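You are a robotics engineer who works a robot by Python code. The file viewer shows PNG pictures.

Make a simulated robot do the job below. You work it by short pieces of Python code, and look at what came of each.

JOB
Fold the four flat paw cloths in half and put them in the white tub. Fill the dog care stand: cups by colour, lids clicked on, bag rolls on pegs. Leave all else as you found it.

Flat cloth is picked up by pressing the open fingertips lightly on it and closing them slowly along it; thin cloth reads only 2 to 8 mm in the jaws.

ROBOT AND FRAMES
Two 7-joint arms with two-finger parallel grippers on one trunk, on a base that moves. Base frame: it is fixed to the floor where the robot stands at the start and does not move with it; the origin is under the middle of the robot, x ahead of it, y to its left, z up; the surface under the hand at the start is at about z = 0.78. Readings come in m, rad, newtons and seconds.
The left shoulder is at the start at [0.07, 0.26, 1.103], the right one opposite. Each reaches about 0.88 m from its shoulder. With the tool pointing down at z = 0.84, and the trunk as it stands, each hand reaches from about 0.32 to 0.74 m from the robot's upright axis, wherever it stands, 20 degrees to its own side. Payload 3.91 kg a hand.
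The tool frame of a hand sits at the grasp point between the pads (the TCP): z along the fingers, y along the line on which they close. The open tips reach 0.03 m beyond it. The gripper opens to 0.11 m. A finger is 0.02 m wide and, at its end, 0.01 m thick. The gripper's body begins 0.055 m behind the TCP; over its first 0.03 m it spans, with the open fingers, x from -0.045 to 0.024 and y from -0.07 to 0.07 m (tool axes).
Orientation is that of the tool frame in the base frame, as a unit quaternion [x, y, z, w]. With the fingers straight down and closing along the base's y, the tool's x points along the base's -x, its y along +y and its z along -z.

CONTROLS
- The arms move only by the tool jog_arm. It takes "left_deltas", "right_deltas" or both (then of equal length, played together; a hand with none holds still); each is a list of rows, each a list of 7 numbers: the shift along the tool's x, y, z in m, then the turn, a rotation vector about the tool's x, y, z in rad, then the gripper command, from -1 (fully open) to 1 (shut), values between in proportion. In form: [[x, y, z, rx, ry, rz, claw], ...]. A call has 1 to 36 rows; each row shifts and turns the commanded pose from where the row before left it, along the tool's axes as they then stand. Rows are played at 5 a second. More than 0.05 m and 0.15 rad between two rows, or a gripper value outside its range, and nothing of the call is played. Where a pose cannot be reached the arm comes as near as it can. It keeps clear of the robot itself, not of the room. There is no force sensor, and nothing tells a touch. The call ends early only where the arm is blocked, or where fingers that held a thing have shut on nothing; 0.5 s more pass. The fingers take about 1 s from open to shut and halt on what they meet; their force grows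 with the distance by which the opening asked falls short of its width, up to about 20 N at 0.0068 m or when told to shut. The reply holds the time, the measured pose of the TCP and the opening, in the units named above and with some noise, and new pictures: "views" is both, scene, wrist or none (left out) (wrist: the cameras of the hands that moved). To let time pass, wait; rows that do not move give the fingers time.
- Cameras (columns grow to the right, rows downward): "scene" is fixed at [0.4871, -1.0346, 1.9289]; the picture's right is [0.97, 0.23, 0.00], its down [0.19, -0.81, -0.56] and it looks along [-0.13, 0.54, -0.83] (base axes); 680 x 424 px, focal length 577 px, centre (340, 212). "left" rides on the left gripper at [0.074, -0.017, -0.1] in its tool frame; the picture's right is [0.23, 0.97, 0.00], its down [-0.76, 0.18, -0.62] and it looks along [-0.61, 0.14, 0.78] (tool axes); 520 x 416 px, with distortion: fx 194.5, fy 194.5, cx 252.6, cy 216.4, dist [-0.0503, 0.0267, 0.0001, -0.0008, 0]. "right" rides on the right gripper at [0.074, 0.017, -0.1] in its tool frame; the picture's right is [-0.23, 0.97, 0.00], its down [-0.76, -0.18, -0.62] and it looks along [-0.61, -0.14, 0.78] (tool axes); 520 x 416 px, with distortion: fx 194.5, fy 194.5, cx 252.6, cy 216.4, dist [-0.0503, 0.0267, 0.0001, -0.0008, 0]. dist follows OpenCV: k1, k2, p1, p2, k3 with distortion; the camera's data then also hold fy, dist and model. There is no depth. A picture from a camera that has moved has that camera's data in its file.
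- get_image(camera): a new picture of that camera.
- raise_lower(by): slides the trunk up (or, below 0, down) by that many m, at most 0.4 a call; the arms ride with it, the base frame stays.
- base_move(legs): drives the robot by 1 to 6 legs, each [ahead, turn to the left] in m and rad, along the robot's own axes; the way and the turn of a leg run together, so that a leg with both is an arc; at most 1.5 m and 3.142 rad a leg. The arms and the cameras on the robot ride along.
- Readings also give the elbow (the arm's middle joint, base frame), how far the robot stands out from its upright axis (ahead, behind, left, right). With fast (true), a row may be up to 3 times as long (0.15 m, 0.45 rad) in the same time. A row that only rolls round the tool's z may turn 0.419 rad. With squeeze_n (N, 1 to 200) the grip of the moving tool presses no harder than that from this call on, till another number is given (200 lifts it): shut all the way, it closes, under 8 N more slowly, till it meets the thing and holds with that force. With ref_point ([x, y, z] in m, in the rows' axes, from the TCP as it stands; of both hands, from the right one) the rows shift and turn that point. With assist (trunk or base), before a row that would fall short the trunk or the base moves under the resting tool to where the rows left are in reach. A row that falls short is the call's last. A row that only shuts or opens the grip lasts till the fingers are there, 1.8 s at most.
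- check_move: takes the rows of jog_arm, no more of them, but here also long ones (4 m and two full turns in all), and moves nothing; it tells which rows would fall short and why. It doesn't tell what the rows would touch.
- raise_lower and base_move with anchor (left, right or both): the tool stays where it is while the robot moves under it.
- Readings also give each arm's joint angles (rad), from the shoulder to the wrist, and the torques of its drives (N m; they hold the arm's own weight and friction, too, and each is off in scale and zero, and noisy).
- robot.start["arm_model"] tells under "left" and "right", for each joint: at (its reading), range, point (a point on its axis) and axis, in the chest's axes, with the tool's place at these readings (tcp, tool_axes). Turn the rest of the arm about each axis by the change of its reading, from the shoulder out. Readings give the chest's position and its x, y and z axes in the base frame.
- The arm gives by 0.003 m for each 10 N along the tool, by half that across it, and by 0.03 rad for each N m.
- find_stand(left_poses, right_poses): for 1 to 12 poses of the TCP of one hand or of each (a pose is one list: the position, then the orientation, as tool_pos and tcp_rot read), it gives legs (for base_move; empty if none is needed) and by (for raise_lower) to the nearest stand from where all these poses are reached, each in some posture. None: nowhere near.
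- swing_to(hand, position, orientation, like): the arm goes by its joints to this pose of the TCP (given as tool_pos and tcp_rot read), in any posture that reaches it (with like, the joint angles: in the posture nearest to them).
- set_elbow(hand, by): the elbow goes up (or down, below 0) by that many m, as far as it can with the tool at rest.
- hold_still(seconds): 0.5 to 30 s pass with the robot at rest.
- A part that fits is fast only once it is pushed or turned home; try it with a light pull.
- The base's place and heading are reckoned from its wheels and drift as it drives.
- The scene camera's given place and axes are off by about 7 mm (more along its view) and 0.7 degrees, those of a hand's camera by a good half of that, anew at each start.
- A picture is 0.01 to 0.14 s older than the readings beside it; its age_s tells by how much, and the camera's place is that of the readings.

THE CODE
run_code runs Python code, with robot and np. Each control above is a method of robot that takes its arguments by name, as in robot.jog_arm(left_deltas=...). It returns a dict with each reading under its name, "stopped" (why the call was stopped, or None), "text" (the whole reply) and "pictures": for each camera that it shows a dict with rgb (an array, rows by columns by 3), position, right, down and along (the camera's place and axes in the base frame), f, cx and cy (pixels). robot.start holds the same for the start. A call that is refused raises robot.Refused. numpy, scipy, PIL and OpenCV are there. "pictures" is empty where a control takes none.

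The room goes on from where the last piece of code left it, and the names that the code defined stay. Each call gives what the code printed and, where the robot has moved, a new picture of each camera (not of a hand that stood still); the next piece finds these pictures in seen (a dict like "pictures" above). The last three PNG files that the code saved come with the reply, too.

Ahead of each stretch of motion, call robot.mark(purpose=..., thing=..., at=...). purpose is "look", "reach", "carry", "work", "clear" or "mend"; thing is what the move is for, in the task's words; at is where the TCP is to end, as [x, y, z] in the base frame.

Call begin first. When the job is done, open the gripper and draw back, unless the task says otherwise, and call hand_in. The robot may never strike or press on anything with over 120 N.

Request:
begin()

```text
The code runs in /workdir/runs/start0.
t: 0.0
left_tool_pos: [0.5823, -0.0534, 0.9856]
left_tcp_rot: [0.0, 1.0, -0.001, 0.001]
left_finger_gap: 0.11
left_joint angles: [2.019, -0.333, -2.079, 0.852, -1.358, 0.745, 2.726]
left_joint torques: [14.97, 5.27, 4.53, -3.88, 0.04, 0.0, -0.23]
left_elbow: [0.391, 0.111, 1.241]
right_tool_pos: [0.3991, -0.4917, 1.0116]
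right_tcp_rot: [0.0, 1.0, 0.0, 0.001]
right_finger_gap: 0.11
right_joint angles: [-0.276, 2.255, 0.218, 2.019, -1.145, 0.525, 2.309]
right_joint torques: [9.37, 12.17, 6.05, -5.06, 0.2, -0.16, -0.11]
right_elbow: [0.166, -0.549, 1.33]
trunk travel left (down, up): [-0.613, 0.327]
robot x, y, heading: [0.0017, 0.0026, 0.002]
stands out: [0.64, 0.28, 0.33, 0.63]
chest position: [0.0002, -0.0003, 1.1094]
chest axes: [[1.0, 0.0, -0.0002], [0.0, 1.0, 0.0003], [0.0002, -0.0003, 1.0]]
at 0 s; pictures: scene, right, left
```

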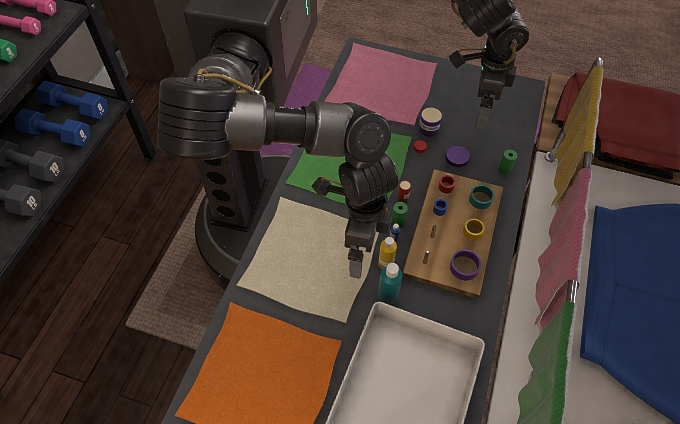

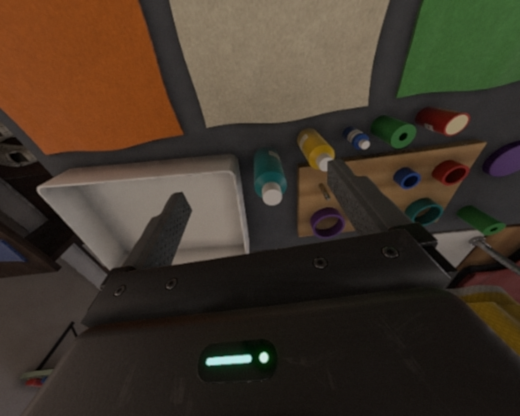

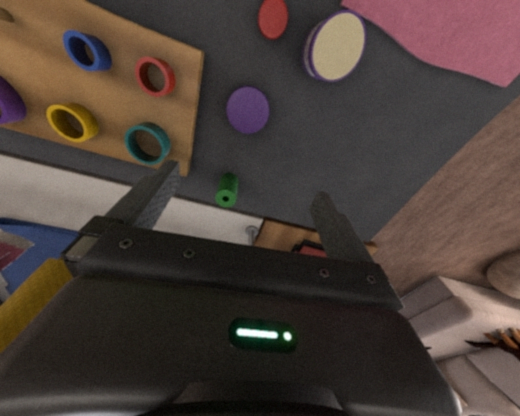

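```python
import numpy as np, cv2, json
from PIL import Image
s=robot.start
for k,v in s.items():
    if k!='pictures': print(k, ':', v if k!='text' else '')
for c,p in s['pictures'].items():
    print(c,{k:v for k,v in p.items() if k!='rgb'})
def save(im,name,scale=1,box=None):
    if box is not None:
        im=im[box[1]:box[3],box[0]:box[2]]
    im=cv2.resize(im,None,fx=scale,fy=scale,interpolation=cv2.INTER_CUBIC)
    Image.fromarray(im).save(name)
save(s['pictures']['scene']['rgb'],'scene_full.png',2)
save(s['pictures']['scene']['rgb'],'scene_crop.png',5,(360,90,540,320))
save(s['pictures']['right']['rgb'],'right.png',4,(230,80,520,260))
```

```text
stopped : None
text : 
t : 0.0
left_tool_pos : [0.5823, -0.0534, 0.9856]
left_tcp_rot : [0.0, 1.0, -0.001, 0.001]
left_finger_gap : 0.11
left_joint angles : [2.019, -0.333, -2.079, 0.852, -1.358, 0.745, 2.726]
left_joint torques : [14.97, 5.27, 4.53, -3.88, 0.04, 0.0, -0.23]
left_elbow : [0.391, 0.111, 1.241]
right_tool_pos : [0.3991, -0.4917, 1.0116]
right_tcp_rot : [0.0, 1.0, 0.0, 0.001]
right_finger_gap : 0.11
right_joint angles : [-0.276, 2.255, 0.218, 2.019, -1.145, 0.525, 2.309]
right_joint torques : [9.37, 12.17, 6.05, -5.06, 0.2, -0.16, -0.11]
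right_elbow : [0.166, -0.549, 1.33]
trunk travel left (down, up) : [-0.613, 0.327]
robot x, y, heading : [0.0017, 0.0026, 0.002]
stands out : [0.64, 0.28, 0.33, 0.63]
chest position : [0.0002, -0.0003, 1.1094]
chest axes : [[1.0, 0.0, -0.0002], [0.0, 1.0, 0.0003], [0.0002, -0.0003, 1.0]]
arm_model : {'left': {'at': [2.01952, -0.33249, -2.07869, 0.85259, -1.35752, 0.74491, 2.72655], 'range': [[-1.15192, 2.96706], [-0.40143, 2.56563], [-2.56563, 2.56563], [0.03491, 2.51327], [-1.46608, 1.46608], [-2.00713, 2.00713], [-3.00197, 3.00197]], 'point': [[0.0698, 0.1881, -0.006], [0.0698, 0.2605, -0.006], [0.1665, 0.2234, 0.0406], [0.3906, 0.1113, 0.1319], [0.5335, -0.0736, 0.1174], [0.5817, -0.0525, 0.0605], [0.5818, -0.0526, 0.0055]], 'axis': [[0.0, -1.0, 0.0003], [-0.434, 0.0002, 0.9009], [-0.8515, 0.3264, -0.4103], [0.5223, 0.4594, -0.7184], [-0.6714, -0.2979, -0.6786], [-0.4033, 0.9151, -0.0027], [-0.0019, 0.0021, 1.0]], 'slides': [False, False, False, False, False, False, False], 'tcp': [0.582, -0.0529, -0.1295], 'tool_axes': [[-1.0, -0.0001, -0.0019], [-0.0001, 1.0, -0.0021], [0.0019, -0.0021, -1.0]]}, 'right': {'at': [-0.27594, 2.25427, 0.21904, 2.01882, -1.14476, 0.52534, 2.30959], 'range': [[-1.15192, 2.96706], [-0.40143, 2.56563], [-2.56563, 2.56563], [0.03491, 2.51327], [-1.46608, 1.46608], [-2.00713, 2.00713], [-3.00197, 3.00197]], 'point': [[0.0698, -0.1875, -0.0059], [0.0698, -0.2598, -0.0058], [0.0893, -0.3479, 0.0632], [0.1654, -0.5489, 0.2209], [0.3722, -0.4622, 0.1537], [0.3985, -0.491, 0.0867], [0.3986, -0.491, 0.0317]], 'axis': [[0.0, -1.0, 0.0003], [-0.9622, 0.0001, 0.2722], [0.1719, -0.7753, 0.6078], [-0.003, 0.6166, 0.7873], [0.5816, -0.6393, 0.5029], [0.7395, 0.6732, 0.0005], [0.0015, -0.0009, -1.0]], 'slides': [False, False, False, False, False, False, False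], 'tcp': [0.3988, -0.4911, -0.1033], 'tool_axes': [[-1.0, 0.0003, -0.0015], [0.0003, 1.0, -0.0009], [0.0015, -0.0009, -1.0]]}}
scene {'position': array([ 0.4871, -1.0346,  1.9289]), 'right': array([0.9725, 0.233 , 0.    ]), 'down': array([ 0.1933, -0.8066, -0.5586]), 'along': array([-0.1302,  0.5433, -0.8294]), 'f': 577.2, 'cx': 340.0, 'cy': 212.0, 'age_s': 0.045}
right {'position': array([ 0.3262, -0.4729,  1.1119]), 'right': array([ 2.285e-01,  9.736e-01, -1.000e-04]), 'down': array([ 0.7609, -0.1785,  0.6238]), 'along': array([ 0.6073, -0.1426, -0.7816]), 'f': 194.5, 'cx': 252.6, 'cy': 216.4, 'fy': 194.5, 'dist': array([-0.0503,  0.0267,  0.0001, -0.0008,  0.    ]), 'model': 'radial', 'age_s': 0.044}
left {'position': array([ 0.5081, -0.0698,  1.086 ]), 'right': array([-0.2263,  0.974 , -0.0018]), 'down': array([0.761 , 0.178 , 0.6239]), 'along': array([ 0.608 ,  0.1398, -0.7816]), 'f': 194.5, 'cx': 252.6, 'cy': 216.4, 'fy': 194.5, 'dist': array([-0.0503,  0.0267,  0.0001, -0.0008,  0.    ]), 'model': 'radial', 'age_s': 0.021}
at 0 s; pictures: scene_full.png, scene_crop.png, right.png
```

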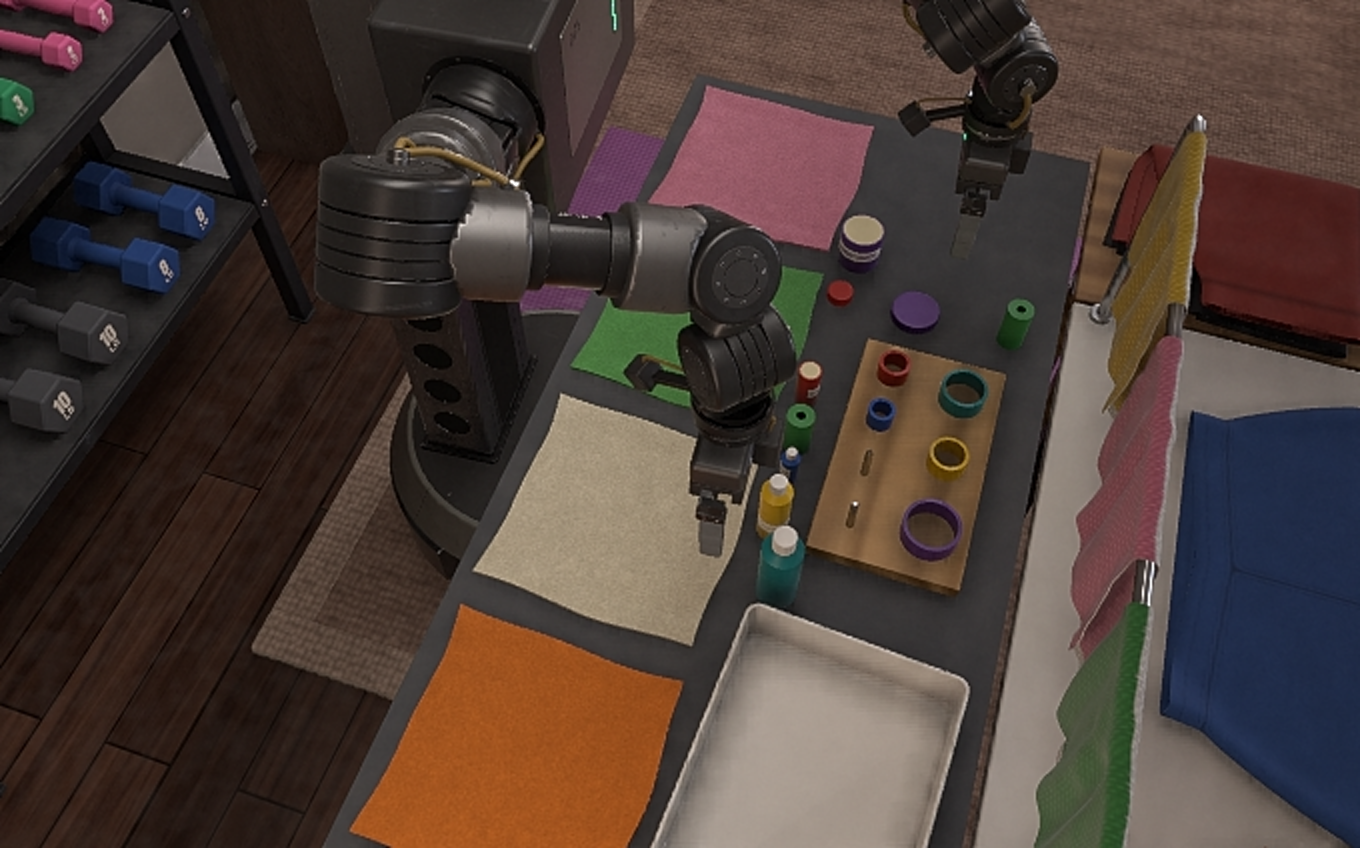

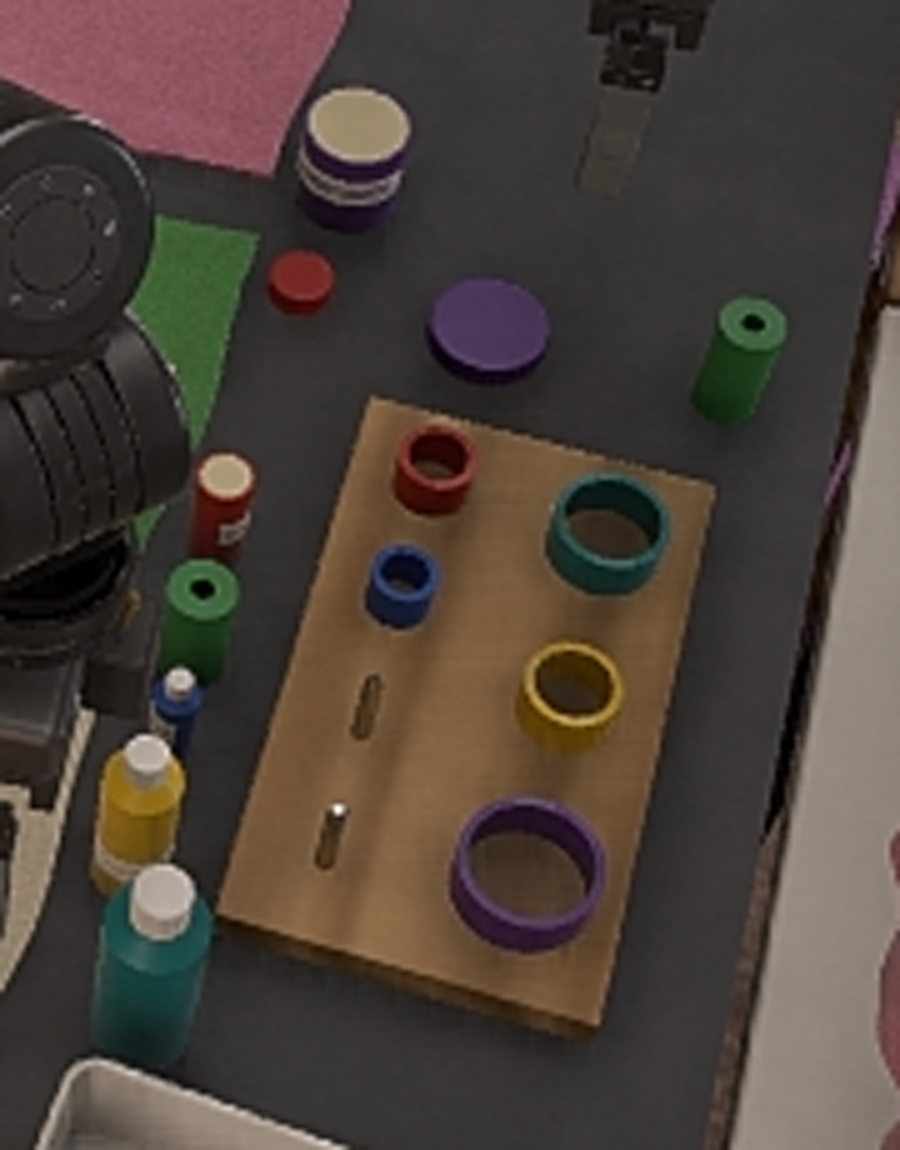

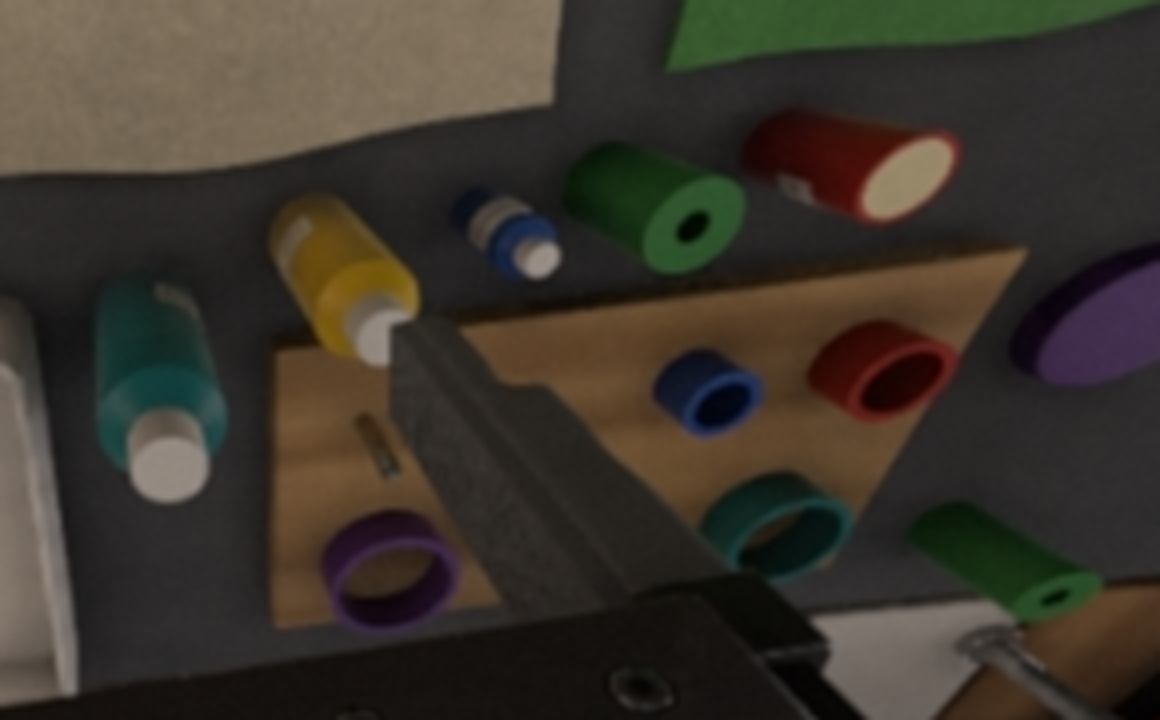

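```python
from scipy.spatial.transform import Rotation as Rot
def grab(cam,n=4):
    ps=[robot.get_image(camera=cam)['pictures'][cam] for i in range(n)]
    p=dict(ps[-1]); p['rgb']=np.clip(np.mean([q['rgb'].astype(float) for q in ps],0)+.5,0,255).astype(np.uint8)
    for k in ['position','right','down','along']:
        p[k]=np.mean([q[k] for q in ps],0)
    return p
def camR(p):
    R=np.array([p['right'],p['down'],p['along']],float)
    u,_,v=np.linalg.svd(R); return u@v
def proj(p,X):
    X=np.atleast_2d(np.asarray(X,float)); Y=(X-p['position'])@camR(p).T
    x=Y[:,0]/Y[:,2]; y=Y[:,1]/Y[:,2]
    if 'dist' in p:
        k1,k2,p1,p2,k3=p['dist']; r2=x*x+y*y; d=1+k1*r2+k2*r2**2+k3*r2**3
        x,y=x*d+2*p1*x*y+p2*(r2+2*x*x), y*d+p1*(r2+2*y*y)+2*p2*x*y
    return np.c_[p['f']*x+p['cx'],p.get('fy',p['f'])*y+p['cy']]
def ray(p,uv):
    uv=np.atleast_2d(np.asarray(uv,float))
    xd=(uv[:,0]-p['cx'])/p['f']; yd=(uv[:,1]-p['cy'])/p.get('fy',p['f'])
    x,y=xd.copy(),yd.copy()
    if 'dist' in p:
        k1,k2,p1,p2,k3=p['dist']
        for i in range(30):
            r2=x*x+y*y; d=1+k1*r2+k2*r2**2+k3*r2**3
            x=(xd-(2*p1*x*y+p2*(r2+2*x*x)))/d; y=(yd-(p1*(r2+2*y*y)+2*p2*x*y))/d
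    D=np.c_[x,y,np.ones_like(x)]@camR(p)
    return D/np.linalg.norm(D,axis=1,keepdims=True)
def onz(p,uv,z):
    D=ray(p,uv); t=(z-p['position'][2])/D[:,2]
    return p['position']+D*t[:,None]
def tri(obs):
    A=np.zeros((3,3)); b=np.zeros(3)
    for p,uv in obs:
        d=ray(p,uv)[0]; M=np.eye(3)-np.outer(d,d); A+=M; b+=M@p['position']
    X=np.linalg.solve(A,b)
    return X,[np.round(proj(p,X)[0]-uv,1) for p,uv in obs]
def ortho(p,z,xr,yr,res=0.001,grid=0.05,gain=1.0):
    # picture: right = -y , up = +x
    xs=np.arange(xr[1],xr[0],-res); ys=np.arange(yr[1],yr[0],-res)
    Xg,Yg=np.meshgrid(xs,ys,indexing='ij')
    P=np.c_[Xg.ravel(),Yg.ravel(),np.full(Xg.size,z)]
    uv=proj(p,P); dep=(P-p['position'])@p['along']; uv[dep<0.01]=-100
    uv=np.clip(uv,-1000,2000).astype(np.float32)
    im=cv2.remap(p['rgb'],uv[:,0].reshape(Xg.shape),uv[:,1].reshape(Xg.shape),cv2.INTER_CUBIC)
    im=np.clip(im.astype(float)*gain,0,255).astype(np.uint8)
    if grid:
        ov=im.copy()
        for x in np.arange(np.ceil(xr[0]/grid)*grid,xr[1],grid):
            r=int(round((xr[1]-x)/res)); cv2.line(ov,(0,r),(im.shape[1],r),(255,255,255),1)
        for y in np.arange(np.ceil(yr[0]/grid)*grid,yr[1],grid):
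            c=int(round((yr[1]-y)/res)); cv2.line(ov,(c,0),(c,im.shape[0]),(255,255,255),1)
        im=cv2.addWeighted(ov,.25,im,.75,0)
        for x in np.arange(np.ceil(xr[0]/grid)*grid,xr[1],grid):
            r=int(round((xr[1]-x)/res)); cv2.putText(im,'%.2f'%x,(0,r-2),0,.4,(255,255,0),1)
        for y in np.arange(np.ceil(yr[0]/grid)*grid,yr[1],grid):
            c=int(round((yr[1]-y)/res)); cv2.putText(im,'%.2f'%y,(c+1,12),0,.35,(255,255,0),1)
    return im
S0=grab('scene',6);L0=grab('left',6);R0=grab('right',6)
for n,p in [('S',S0),('L',L0),('R',R0)]:
    save(ortho(p,0.78,(0.15,0.85),(-1.1,0.35),gain=1.3),'o%s.png'%n)
```

```text
at 0 s; pictures: oS.png, oL.png, oR.png
```

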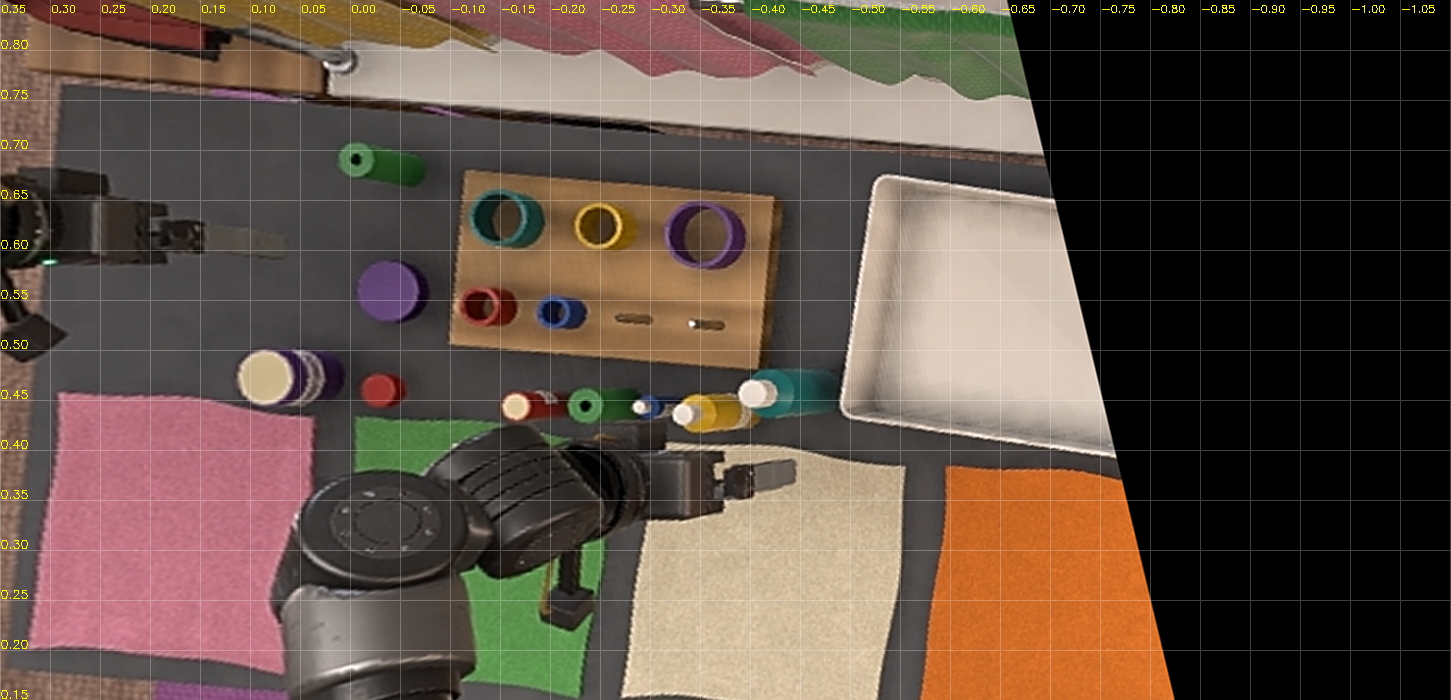

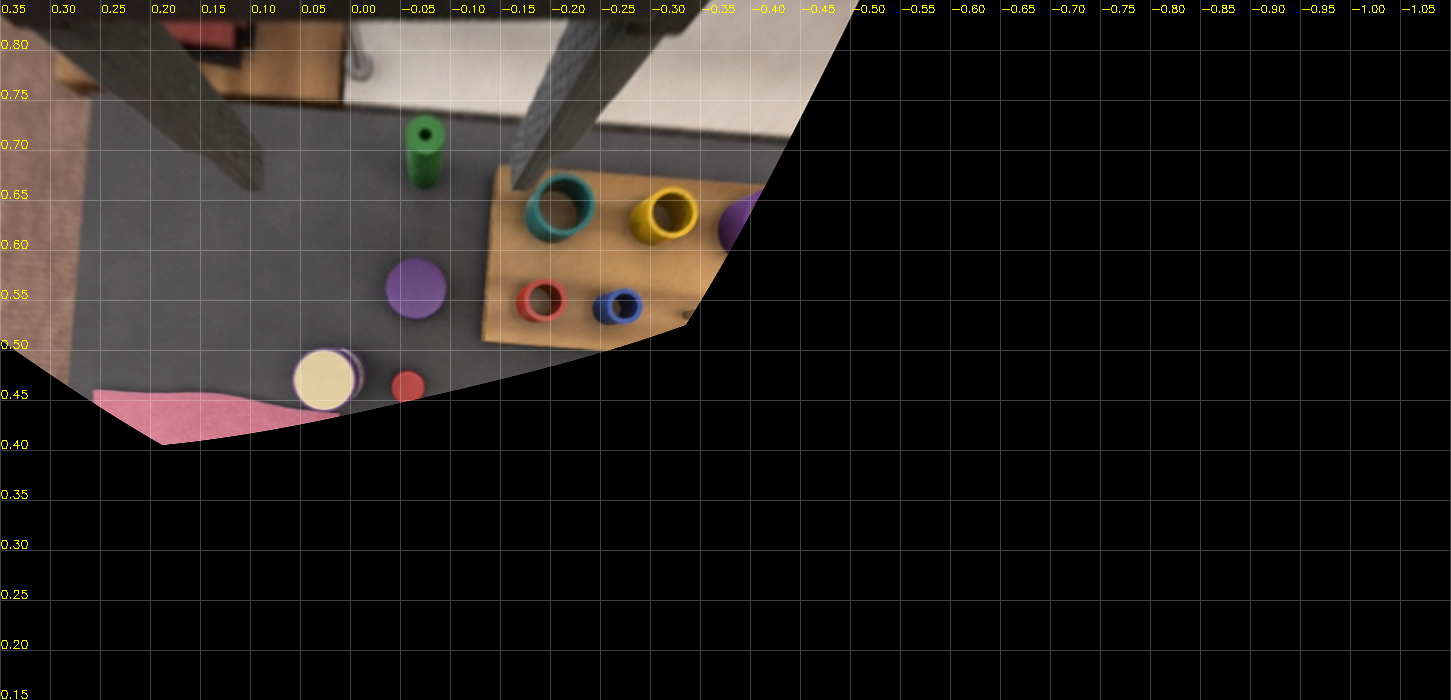

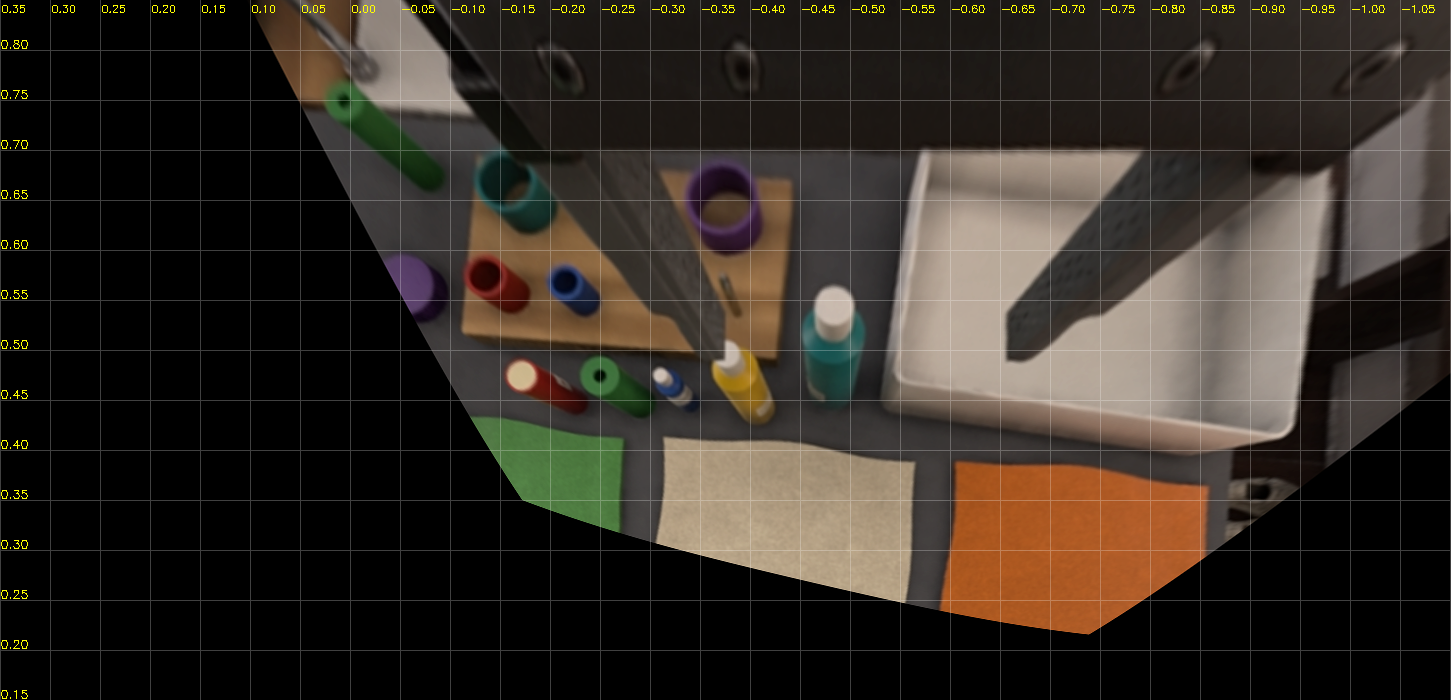

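```python
def zoom(p,box,scale,name,gain=1.3,step=10,pts=None,gamma=1.0):
    im=p['rgb'][box[1]:box[3],box[0]:box[2]]
    im=cv2.resize(im,None,fx=scale,fy=scale,interpolation=cv2.INTER_CUBIC)
    im=np.clip(255*(im/255.)**gamma*gain,0,255).astype(np.uint8).copy()
    f=lambda u,v:(int(round((u-box[0]+.5)*scale-.5)),int(round((v-box[1]+.5)*scale-.5)))
    if step:
        for u in range(-(-box[0]//step)*step,box[2],step):
            x=f(u,0)[0]; cv2.line(im,(x,0),(x,8),(255,255,0),1)
            if u%(2*step)==0: cv2.putText(im,str(u),(x-12,20),0,.4,(255,255,0),1)
        for v in range(-(-box[1]//step)*step,box[3],step):
            y=f(0,v)[1]; cv2.line(im,(0,y),(8,y),(255,255,0),1)
            if v%(2*step)==0: cv2.putText(im,str(v),(10,y+4),0,.4,(255,255,0),1)
    if pts is not None:
        for u,v in pts:
            if np.isfinite(u) and abs(u)<5000 and abs(v)<5000: cv2.circle(im,f(u,v),1,(0,255,255),-1)
    Image.fromarray(im).save(name)
zoom(L0,(0,0,300,220),5,'a.png')
zoom(R0,(170,80,520,260),4,'b.png',gain=1.6)
zoom(S0,(0,0,680,424),2,'c.png',gain=1.1,gamma=.6,step=20)
for n,uv in dict(rackleg=(150,157),base1=(196,230),base2=(225,285),rug=(127,326)).items(): print(n,onz(S0,uv,0))
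```

```text
rackleg [[-6.77684322e-01  3.15837961e-01 -2.22044605e-16]]
base1 [[-0.34829749  0.01311247  0.        ]]
base2 [[-1.54714203e-01 -1.88470500e-01 -2.22044605e-16]]
rug [[-0.43833754 -0.42300542  0.        ]]
at 0 s; pictures: a.png, b.png, c.png
```

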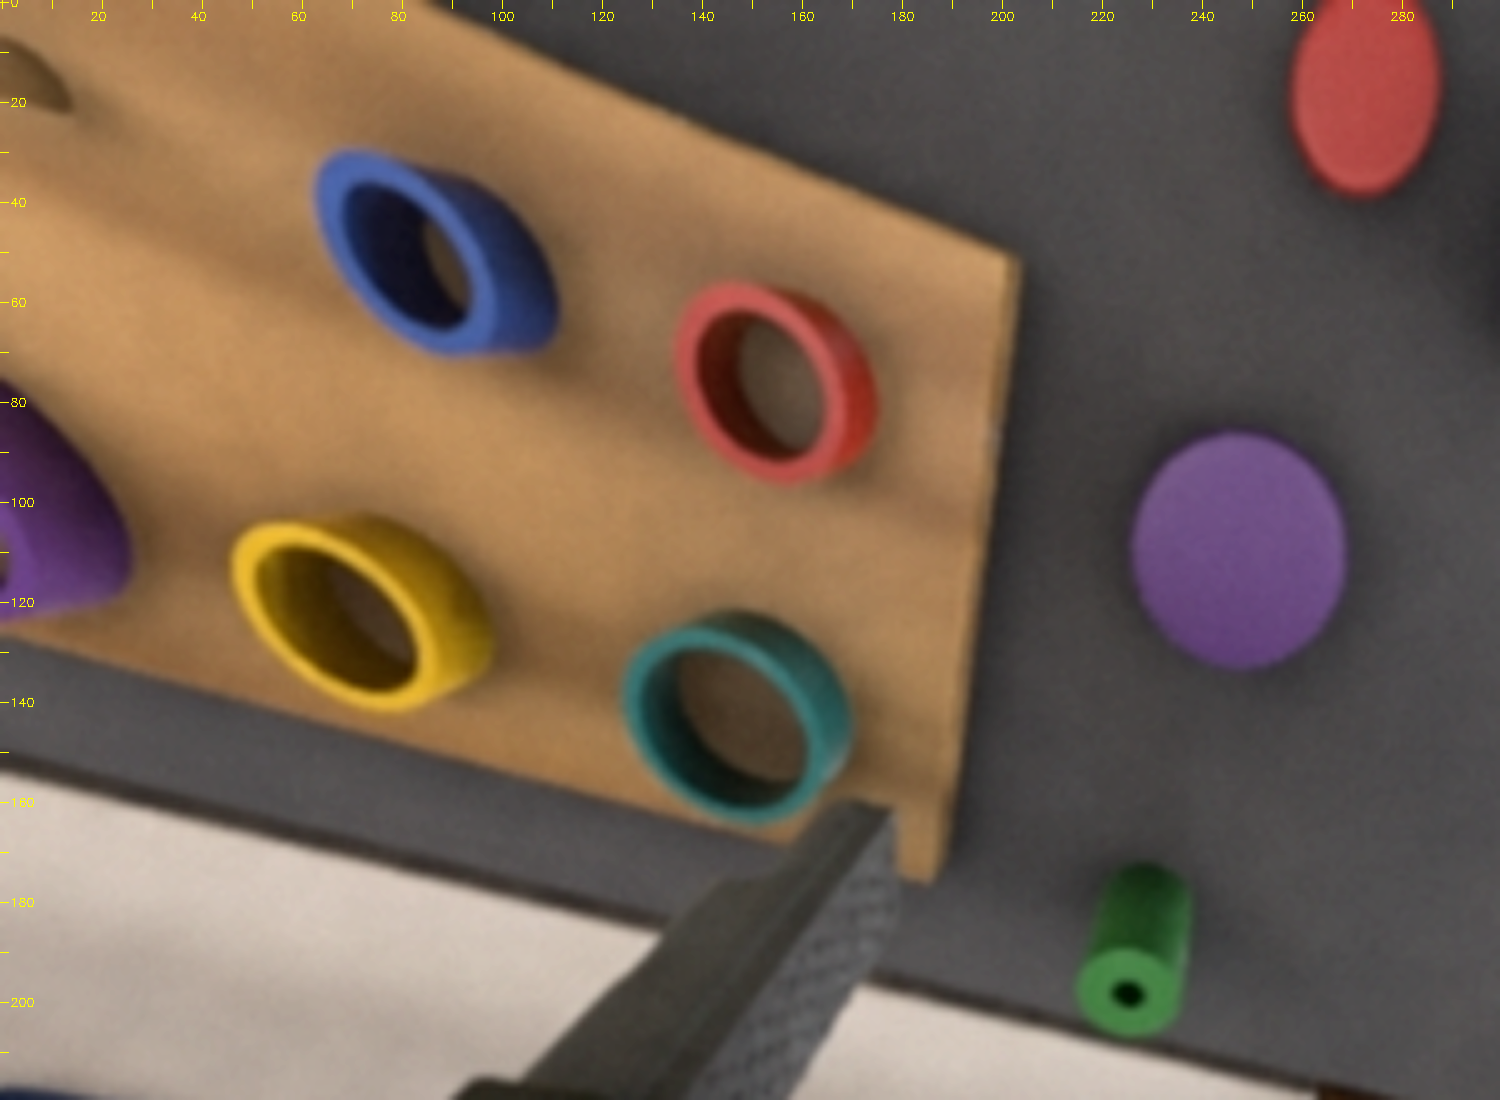

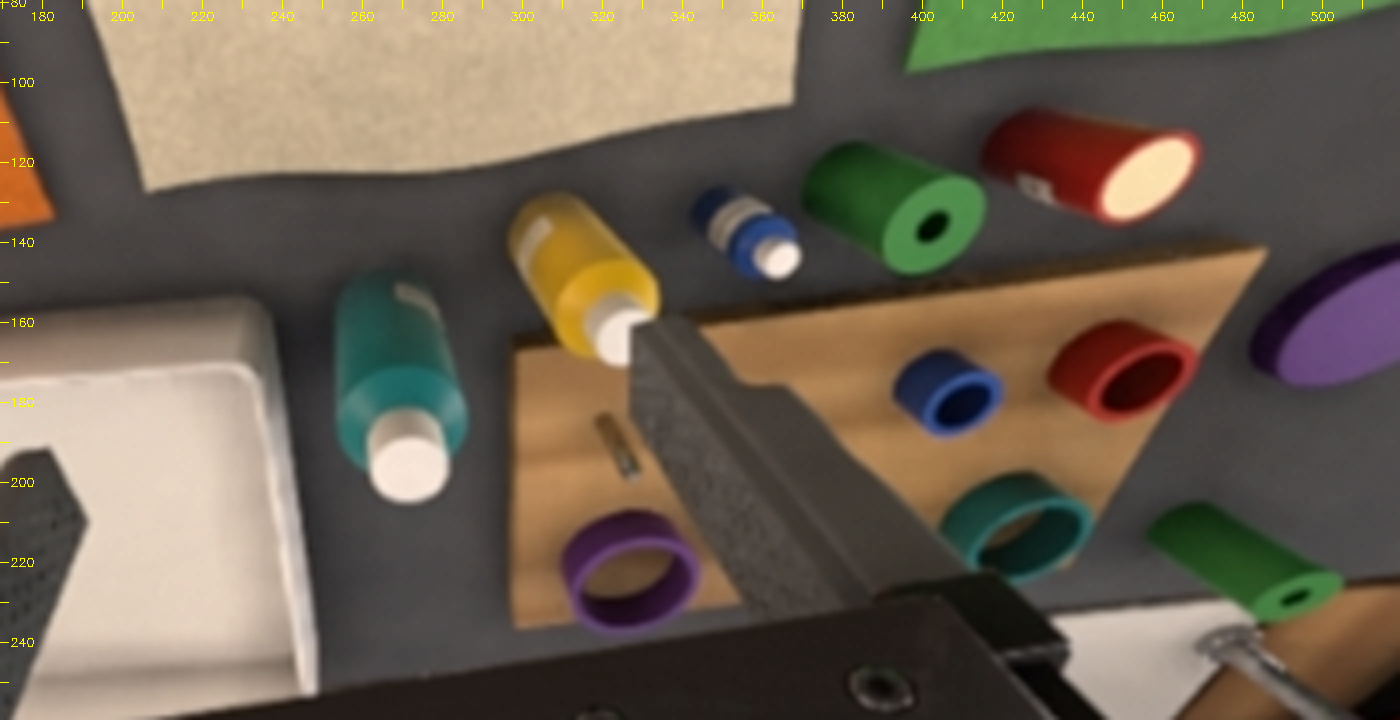

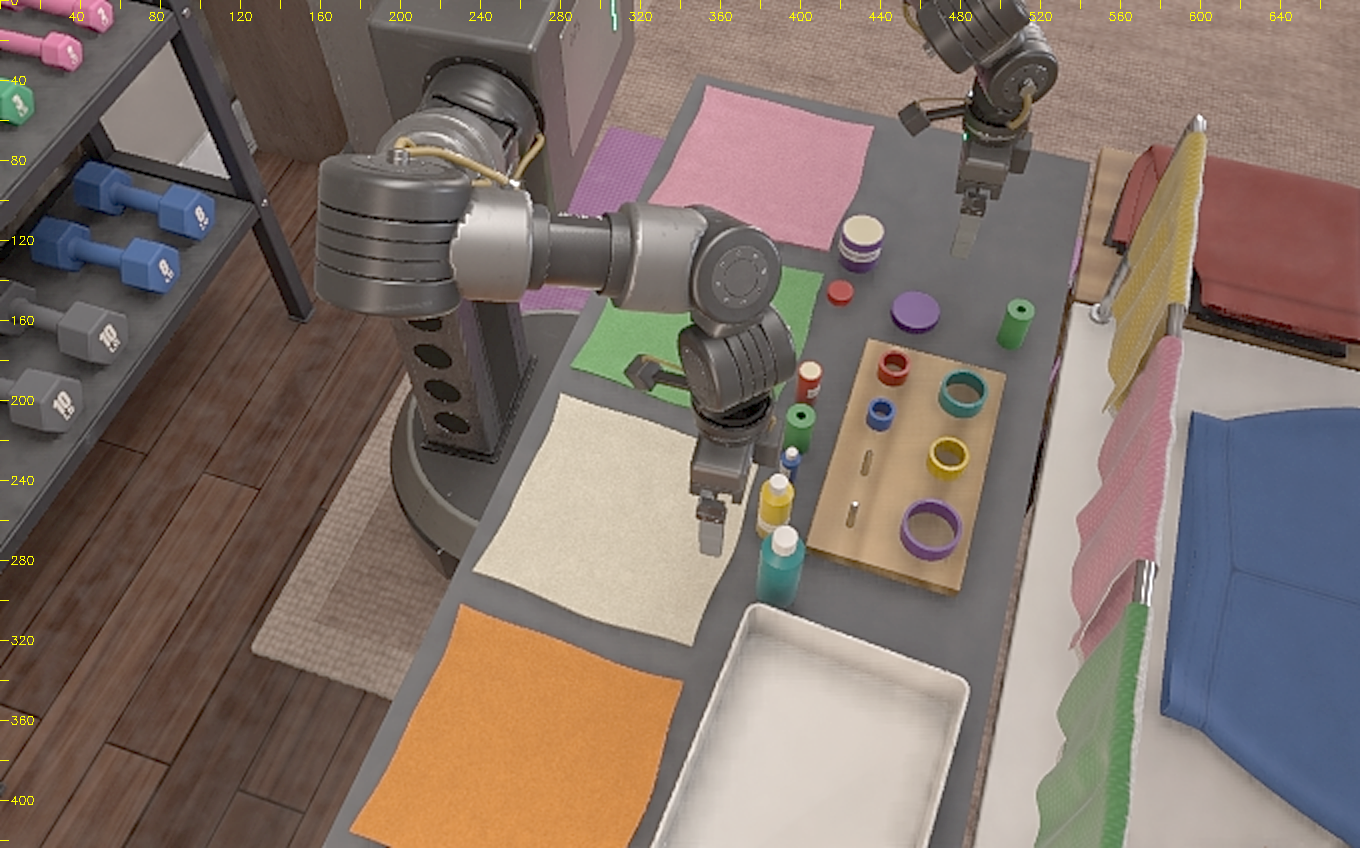

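```python
zoom(S0,(330,90,530,340),5,'a.png',gain=1.3,gamma=.8)
zoom(L0,(220,0,520,280),4,'b.png')
zoom(R0,(0,0,260,300),4,'c.png',gain=1.5)
```

```text
at 0 s; pictures: a.png, b.png, c.png
```

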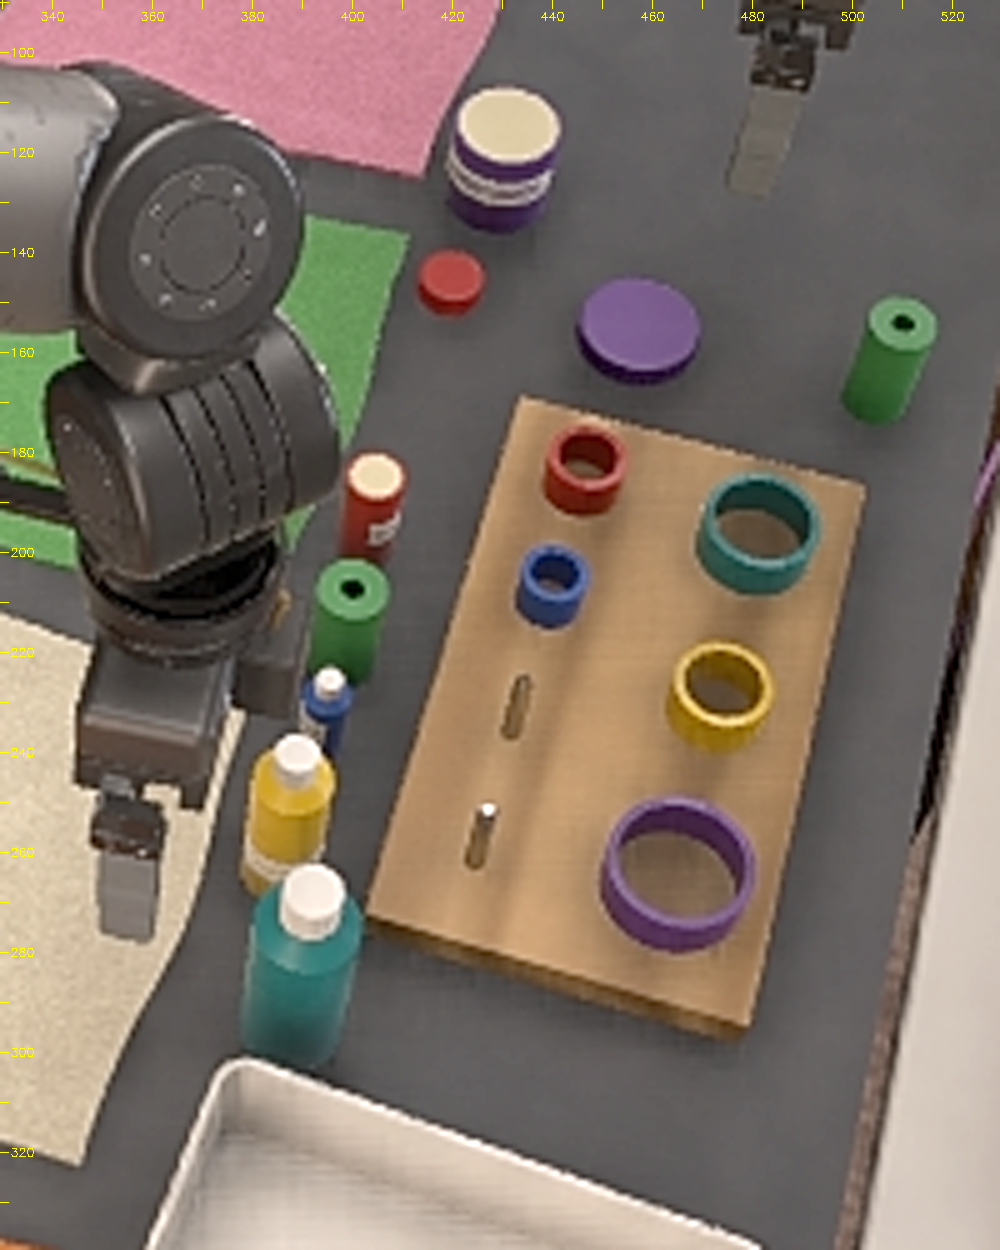

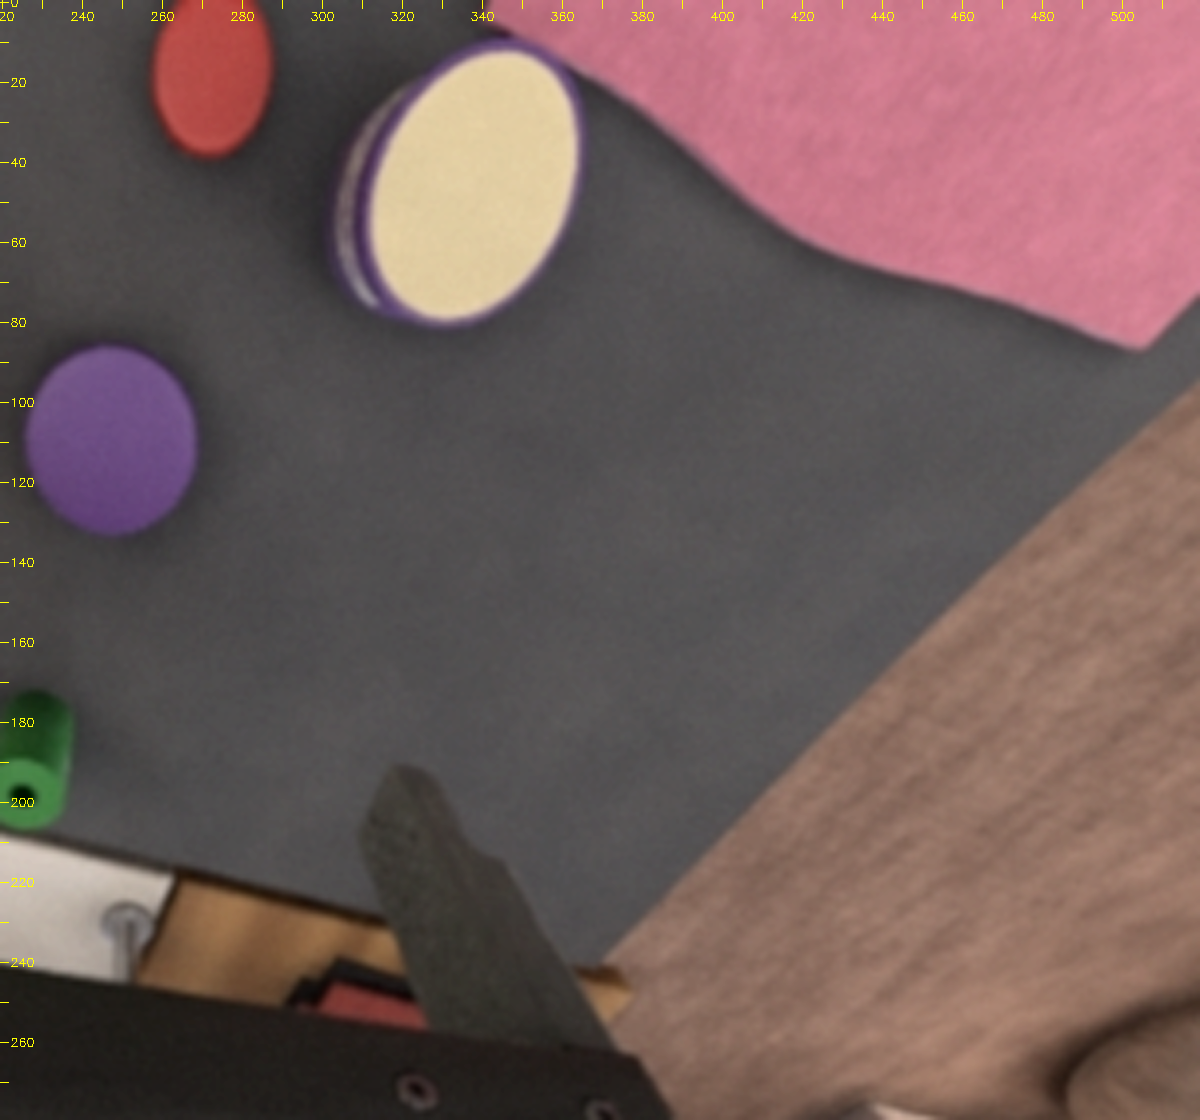

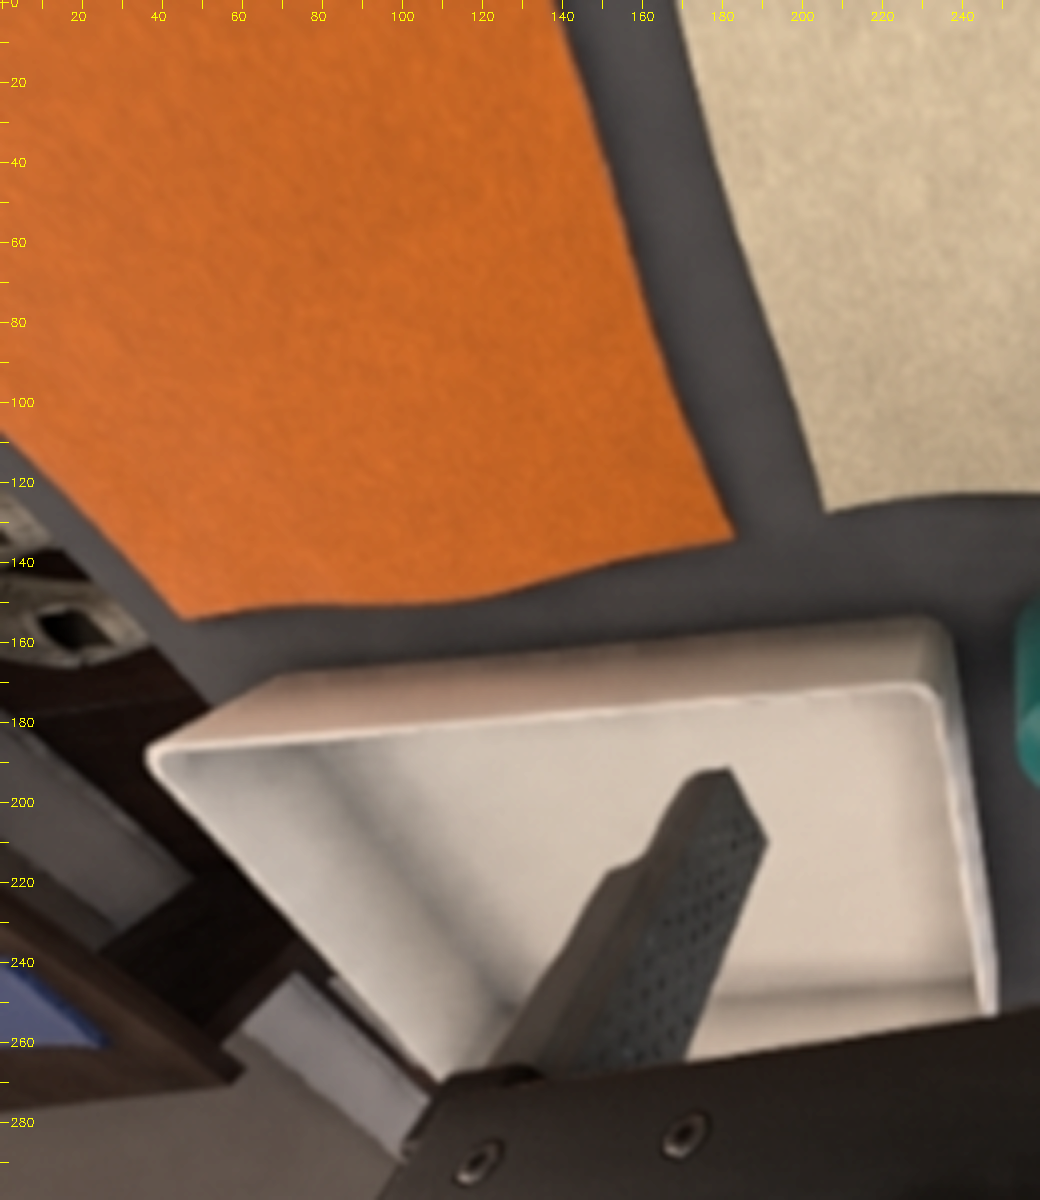

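```python
from scipy.optimize import least_squares
def Z(x0,y0,s): return lambda X,Y:np.array([x0+(X+.5)/s-.5,y0+(Y+.5)/s-.5])
zs=Z(330,90,5); z2=Z(0,0,2); zl=Z(0,0,5); zl2=Z(220,0,4); zr=Z(170,80,4); zr2=Z(0,0,4)
st0=dict(robot.start)
PICS={'S0':('scene',S0),'L0':('left',L0),'R0':('right',R0)}
OBS=[]
def add(pic,d):
    for k,v in d.items(): OBS.append((pic,k,np.array(v,float)))
add('S0',dict(sNL=zs(521,396),sFL=zs(866,486),sNR=zs(367,915),sFR=zs(750,1024),cred=zs(587,455),cblue=zs(555,570),cteal=zs(761,520),cyel=zs(722,683),cpur=zs(680,860),
 roll2=zs(903,322),roll1=zs(352,588),tube=zs(376,476),jar=zs(508,124),lred=zs(451,276),lpur=zs(640,323),bblue=zs(330,679),byel=zs(298,752),bteal=zs(315,890),pegR=zs(488,808),pegRb=zs(474,862),
 beFR=zs(80,1164),grFL=zs(409,235),piFR=zs(423,177),piFL=z2(874,126),orFL=z2(683,681),tFL=z2(1090,163)))
add('L0',dict(sNL=zl(1010,256),sFL=zl(935,882),cred=zl(762,381),cblue=zl(405,252),cteal=zl(725,725),cyel=zl(337,615),roll2=zl(1128,993),lpur=zl(1239,549),lred=zl(1365,88),jar=zl2(474,186),piFL=zl2(1145,350),tFL=zl2(600,965)))
add('R0',dict(sNL=zr(1268,248),sNR=zr(515,350),sFR=zr(513,630),cred=zr(1141,379),cblue=zr(960,402),cteal=zr(1030,540),cpur=zr(634,584),roll2=zr(1295,597),roll1=zr(932,226),tube=zr(1148,179),
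 bblue=zr(779,260),bteal=zr(408,470),byel=zr(620,342),pegR=zr(630,470),pegRb=zr(605,420),beFR=zr(146,192),beFL=zr(794,103),orFL=zr(55,218),grFR=zr(905,72)))
GROUP={'cloth':['beFR','beFL','grFL','grFR','piFR','piFL','orFL'],'stand':['sNL','sFL','sNR','sFR','pegRb'],'roll':['roll1','roll2']}
def corr(p,c):
    # c: shift and turn in the camera's own axes
    q=dict(p); R=camR(p); q['position']=p['position']+c[:3]@R
    R2=Rot.from_rotvec(c[3:]).as_matrix().T@R
    q['right'],q['down'],q['along']=R2
    return q
def pose(r,h): return np.array(r[h+'_tool_pos'],float),Rot.from_quat(r[h+'_tcp_rot'])
for h,p in [('left',L0),('right',R0)]:
    P,R=pose(st0,h)
    for y in (-.055,.055):
        print(h,y,proj(p,P+R.apply([[.01,y,.03],[-.01,y,.03]])).round(1).tolist())
print('seen right',zr2(730,768),zr2(768,842),zr(632,322),zr(630,408))
print('seen left',zl(893,808),zl(898,905),zl2(397,765),zl2(358,838))
def bundle(extra=None):
    names=sorted(set(o[1] for o in OBS)); cams=['scene','left','right']
    X0=[]
    for n in names:
        ob=[(PICS[o[0]][1],o[2]) for o in OBS if o[1]==n]
        X0.append(tri(ob)[0] if len(ob)>1 else onz(ob[0][0],ob[0][1],.78)[0])
    x0=np.r_[np.zeros(18),np.ravel(X0)]
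    sig={'scene':np.r_[.005,.005,.009,[.008]*3],'left':np.r_[.003,.003,.004,[.005]*3],'right':np.r_[.003,.003,.004,[.005]*3]}
    def f(x):
        C={c:x[6*i:6*i+6] for i,c in enumerate(cams)}; X=dict(zip(names,x[18:].reshape(-1,3)))
        PP={k:corr(v[1],C[v[0]]) for k,v in PICS.items()}
        r=[(proj(PP[o[0]],X[o[1]])[0]-o[2])/.5 for o in OBS]
        r+=[C[c]/sig[c] for c in cams]
        for g in GROUP.values():
            z=np.array([X[n][2] for n in g if n in X]); r.append((z-z.mean())/.0007)
        if extra: r+=extra(C,X,PP)
        return np.concatenate(r)
    sol=least_squares(f,x0,loss='soft_l1',x_scale=.01)
    x=sol.x
    C={c:x[6*i:6*i+6] for i,c in enumerate(cams)}; X=dict(zip(names,x[18:].reshape(-1,3)))
    res=f(x)[:2*len(OBS)].reshape(-1,2)*.5
    print('rms',res.std(),[(o[0],o[1],r.round(1)) for o,r in zip(OBS,res) if np.abs(r).max()>1])
    cov=np.linalg.inv(sol.jac.T@sol.jac); sd=np.sqrt(np.diag(cov))
    return C,X,dict(zip(names,sd[18:].reshape(-1,3)))
C,X,SD=bundle()
for c in C: print(c,C[c].round(4))
for n in X: print(n,X[n].round(4),SD[n].round(4))
```

```text
left -0.055 [[178.7, 160.6], [178.7, 185.0]]
left 0.055 [[323.1, 191.1], [312.7, 211.0]]
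right -0.055 [[178.9, 190.5], [189.7, 210.5]]
right 0.055 [[323.4, 159.6], [323.7, 184.1]]
seen right [182.125 191.625] [191.625 210.125] [327.625 160.125] [327.125 181.625]
seen left [178.2 161.2] [179.2 180.6] [318.875 190.875] [309.125 209.125]
rms 0.19937757545012938 []
scene [ 0.0001  0.0033  0.0083 -0.008   0.0003 -0.0037]
left [ 0.0017  0.0017 -0.0019  0.0008 -0.0002  0.0024]
right [-0.0013 -0.0004  0.0007 -0.0002  0.0007  0.0004]
bblue [ 0.4484 -0.3409  0.8381] [0.0029 0.003  0.0047]
beFL [ 0.4136 -0.3131  0.7788] [0.003  0.0031 0.0047]
beFR [ 0.3885 -0.5657  0.7788] [0.0029 0.0035 0.0047]
bteal [ 0.4631 -0.4814  0.9026] [0.0028 0.0029 0.0038]
byel [ 0.4435 -0.4095  0.8843] [0.0028 0.0028 0.0041]
cblue [ 0.5377 -0.2478  0.8197] [0.0031 0.0029 0.0041]
cpur [ 0.612  -0.3841  0.8183] [0.0036 0.003  0.0044]
cred [ 0.5429 -0.1773  0.8198] [0.0031 0.0031 0.0041]
cteal [ 0.6266 -0.1942  0.8195] [0.0035 0.0031 0.0041]
cyel [ 0.6193 -0.2896  0.8193] [0.0035 0.003  0.0042]
grFL [ 0.4359 -0.0255  0.7788] [0.0033 0.0048 0.0047]
grFR [ 0.4122 -0.2738  0.7788] [0.003  0.0032 0.0047]
jar [0.474  0.0123 0.8329] [0.0031 0.0042 0.0052]
lpur [ 0.5582 -0.064   0.7882] [0.0033 0.0036 0.0048]
lred [ 0.4626 -0.0558  0.7879] [0.0031 0.0036 0.0049]
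orFL [ 0.389  -0.6061  0.7788] [0.003  0.0038 0.0047]
pegR [ 0.5261 -0.3924  0.8395] [0.0033 0.003  0.0046]
pegRb [ 0.5271 -0.3916  0.7944] [0.0032 0.0029 0.0043]
piFL [0.46   0.2648 0.7787] [0.0035 0.007  0.0047]
piFR [0.4363 0.0159 0.7788] [0.0034 0.0051 0.0047]
roll1 [ 0.4495 -0.2876  0.8339] [0.0028 0.0028 0.0043]
roll2 [ 0.6801 -0.0725  0.8337] [0.0039 0.0036 0.0042]
sFL [ 0.6774 -0.1426  0.7941] [0.0039 0.0034 0.0043]
sFR [ 0.6537 -0.4438  0.7946] [0.0039 0.0032 0.0043]
sNL [ 0.5085 -0.129   0.7943] [0.0031 0.0033 0.0042]
sNR [ 0.4843 -0.4291  0.7941] [0.003  0.0029 0.0043]
tFL [0.7661 0.2769 0.7682] [0.0054 0.0076 0.0067]
tube [ 0.4482 -0.2253  0.8383] [0.003  0.0038 0.0048]
at 0 s; pictures: none, as the robot has not moved
```

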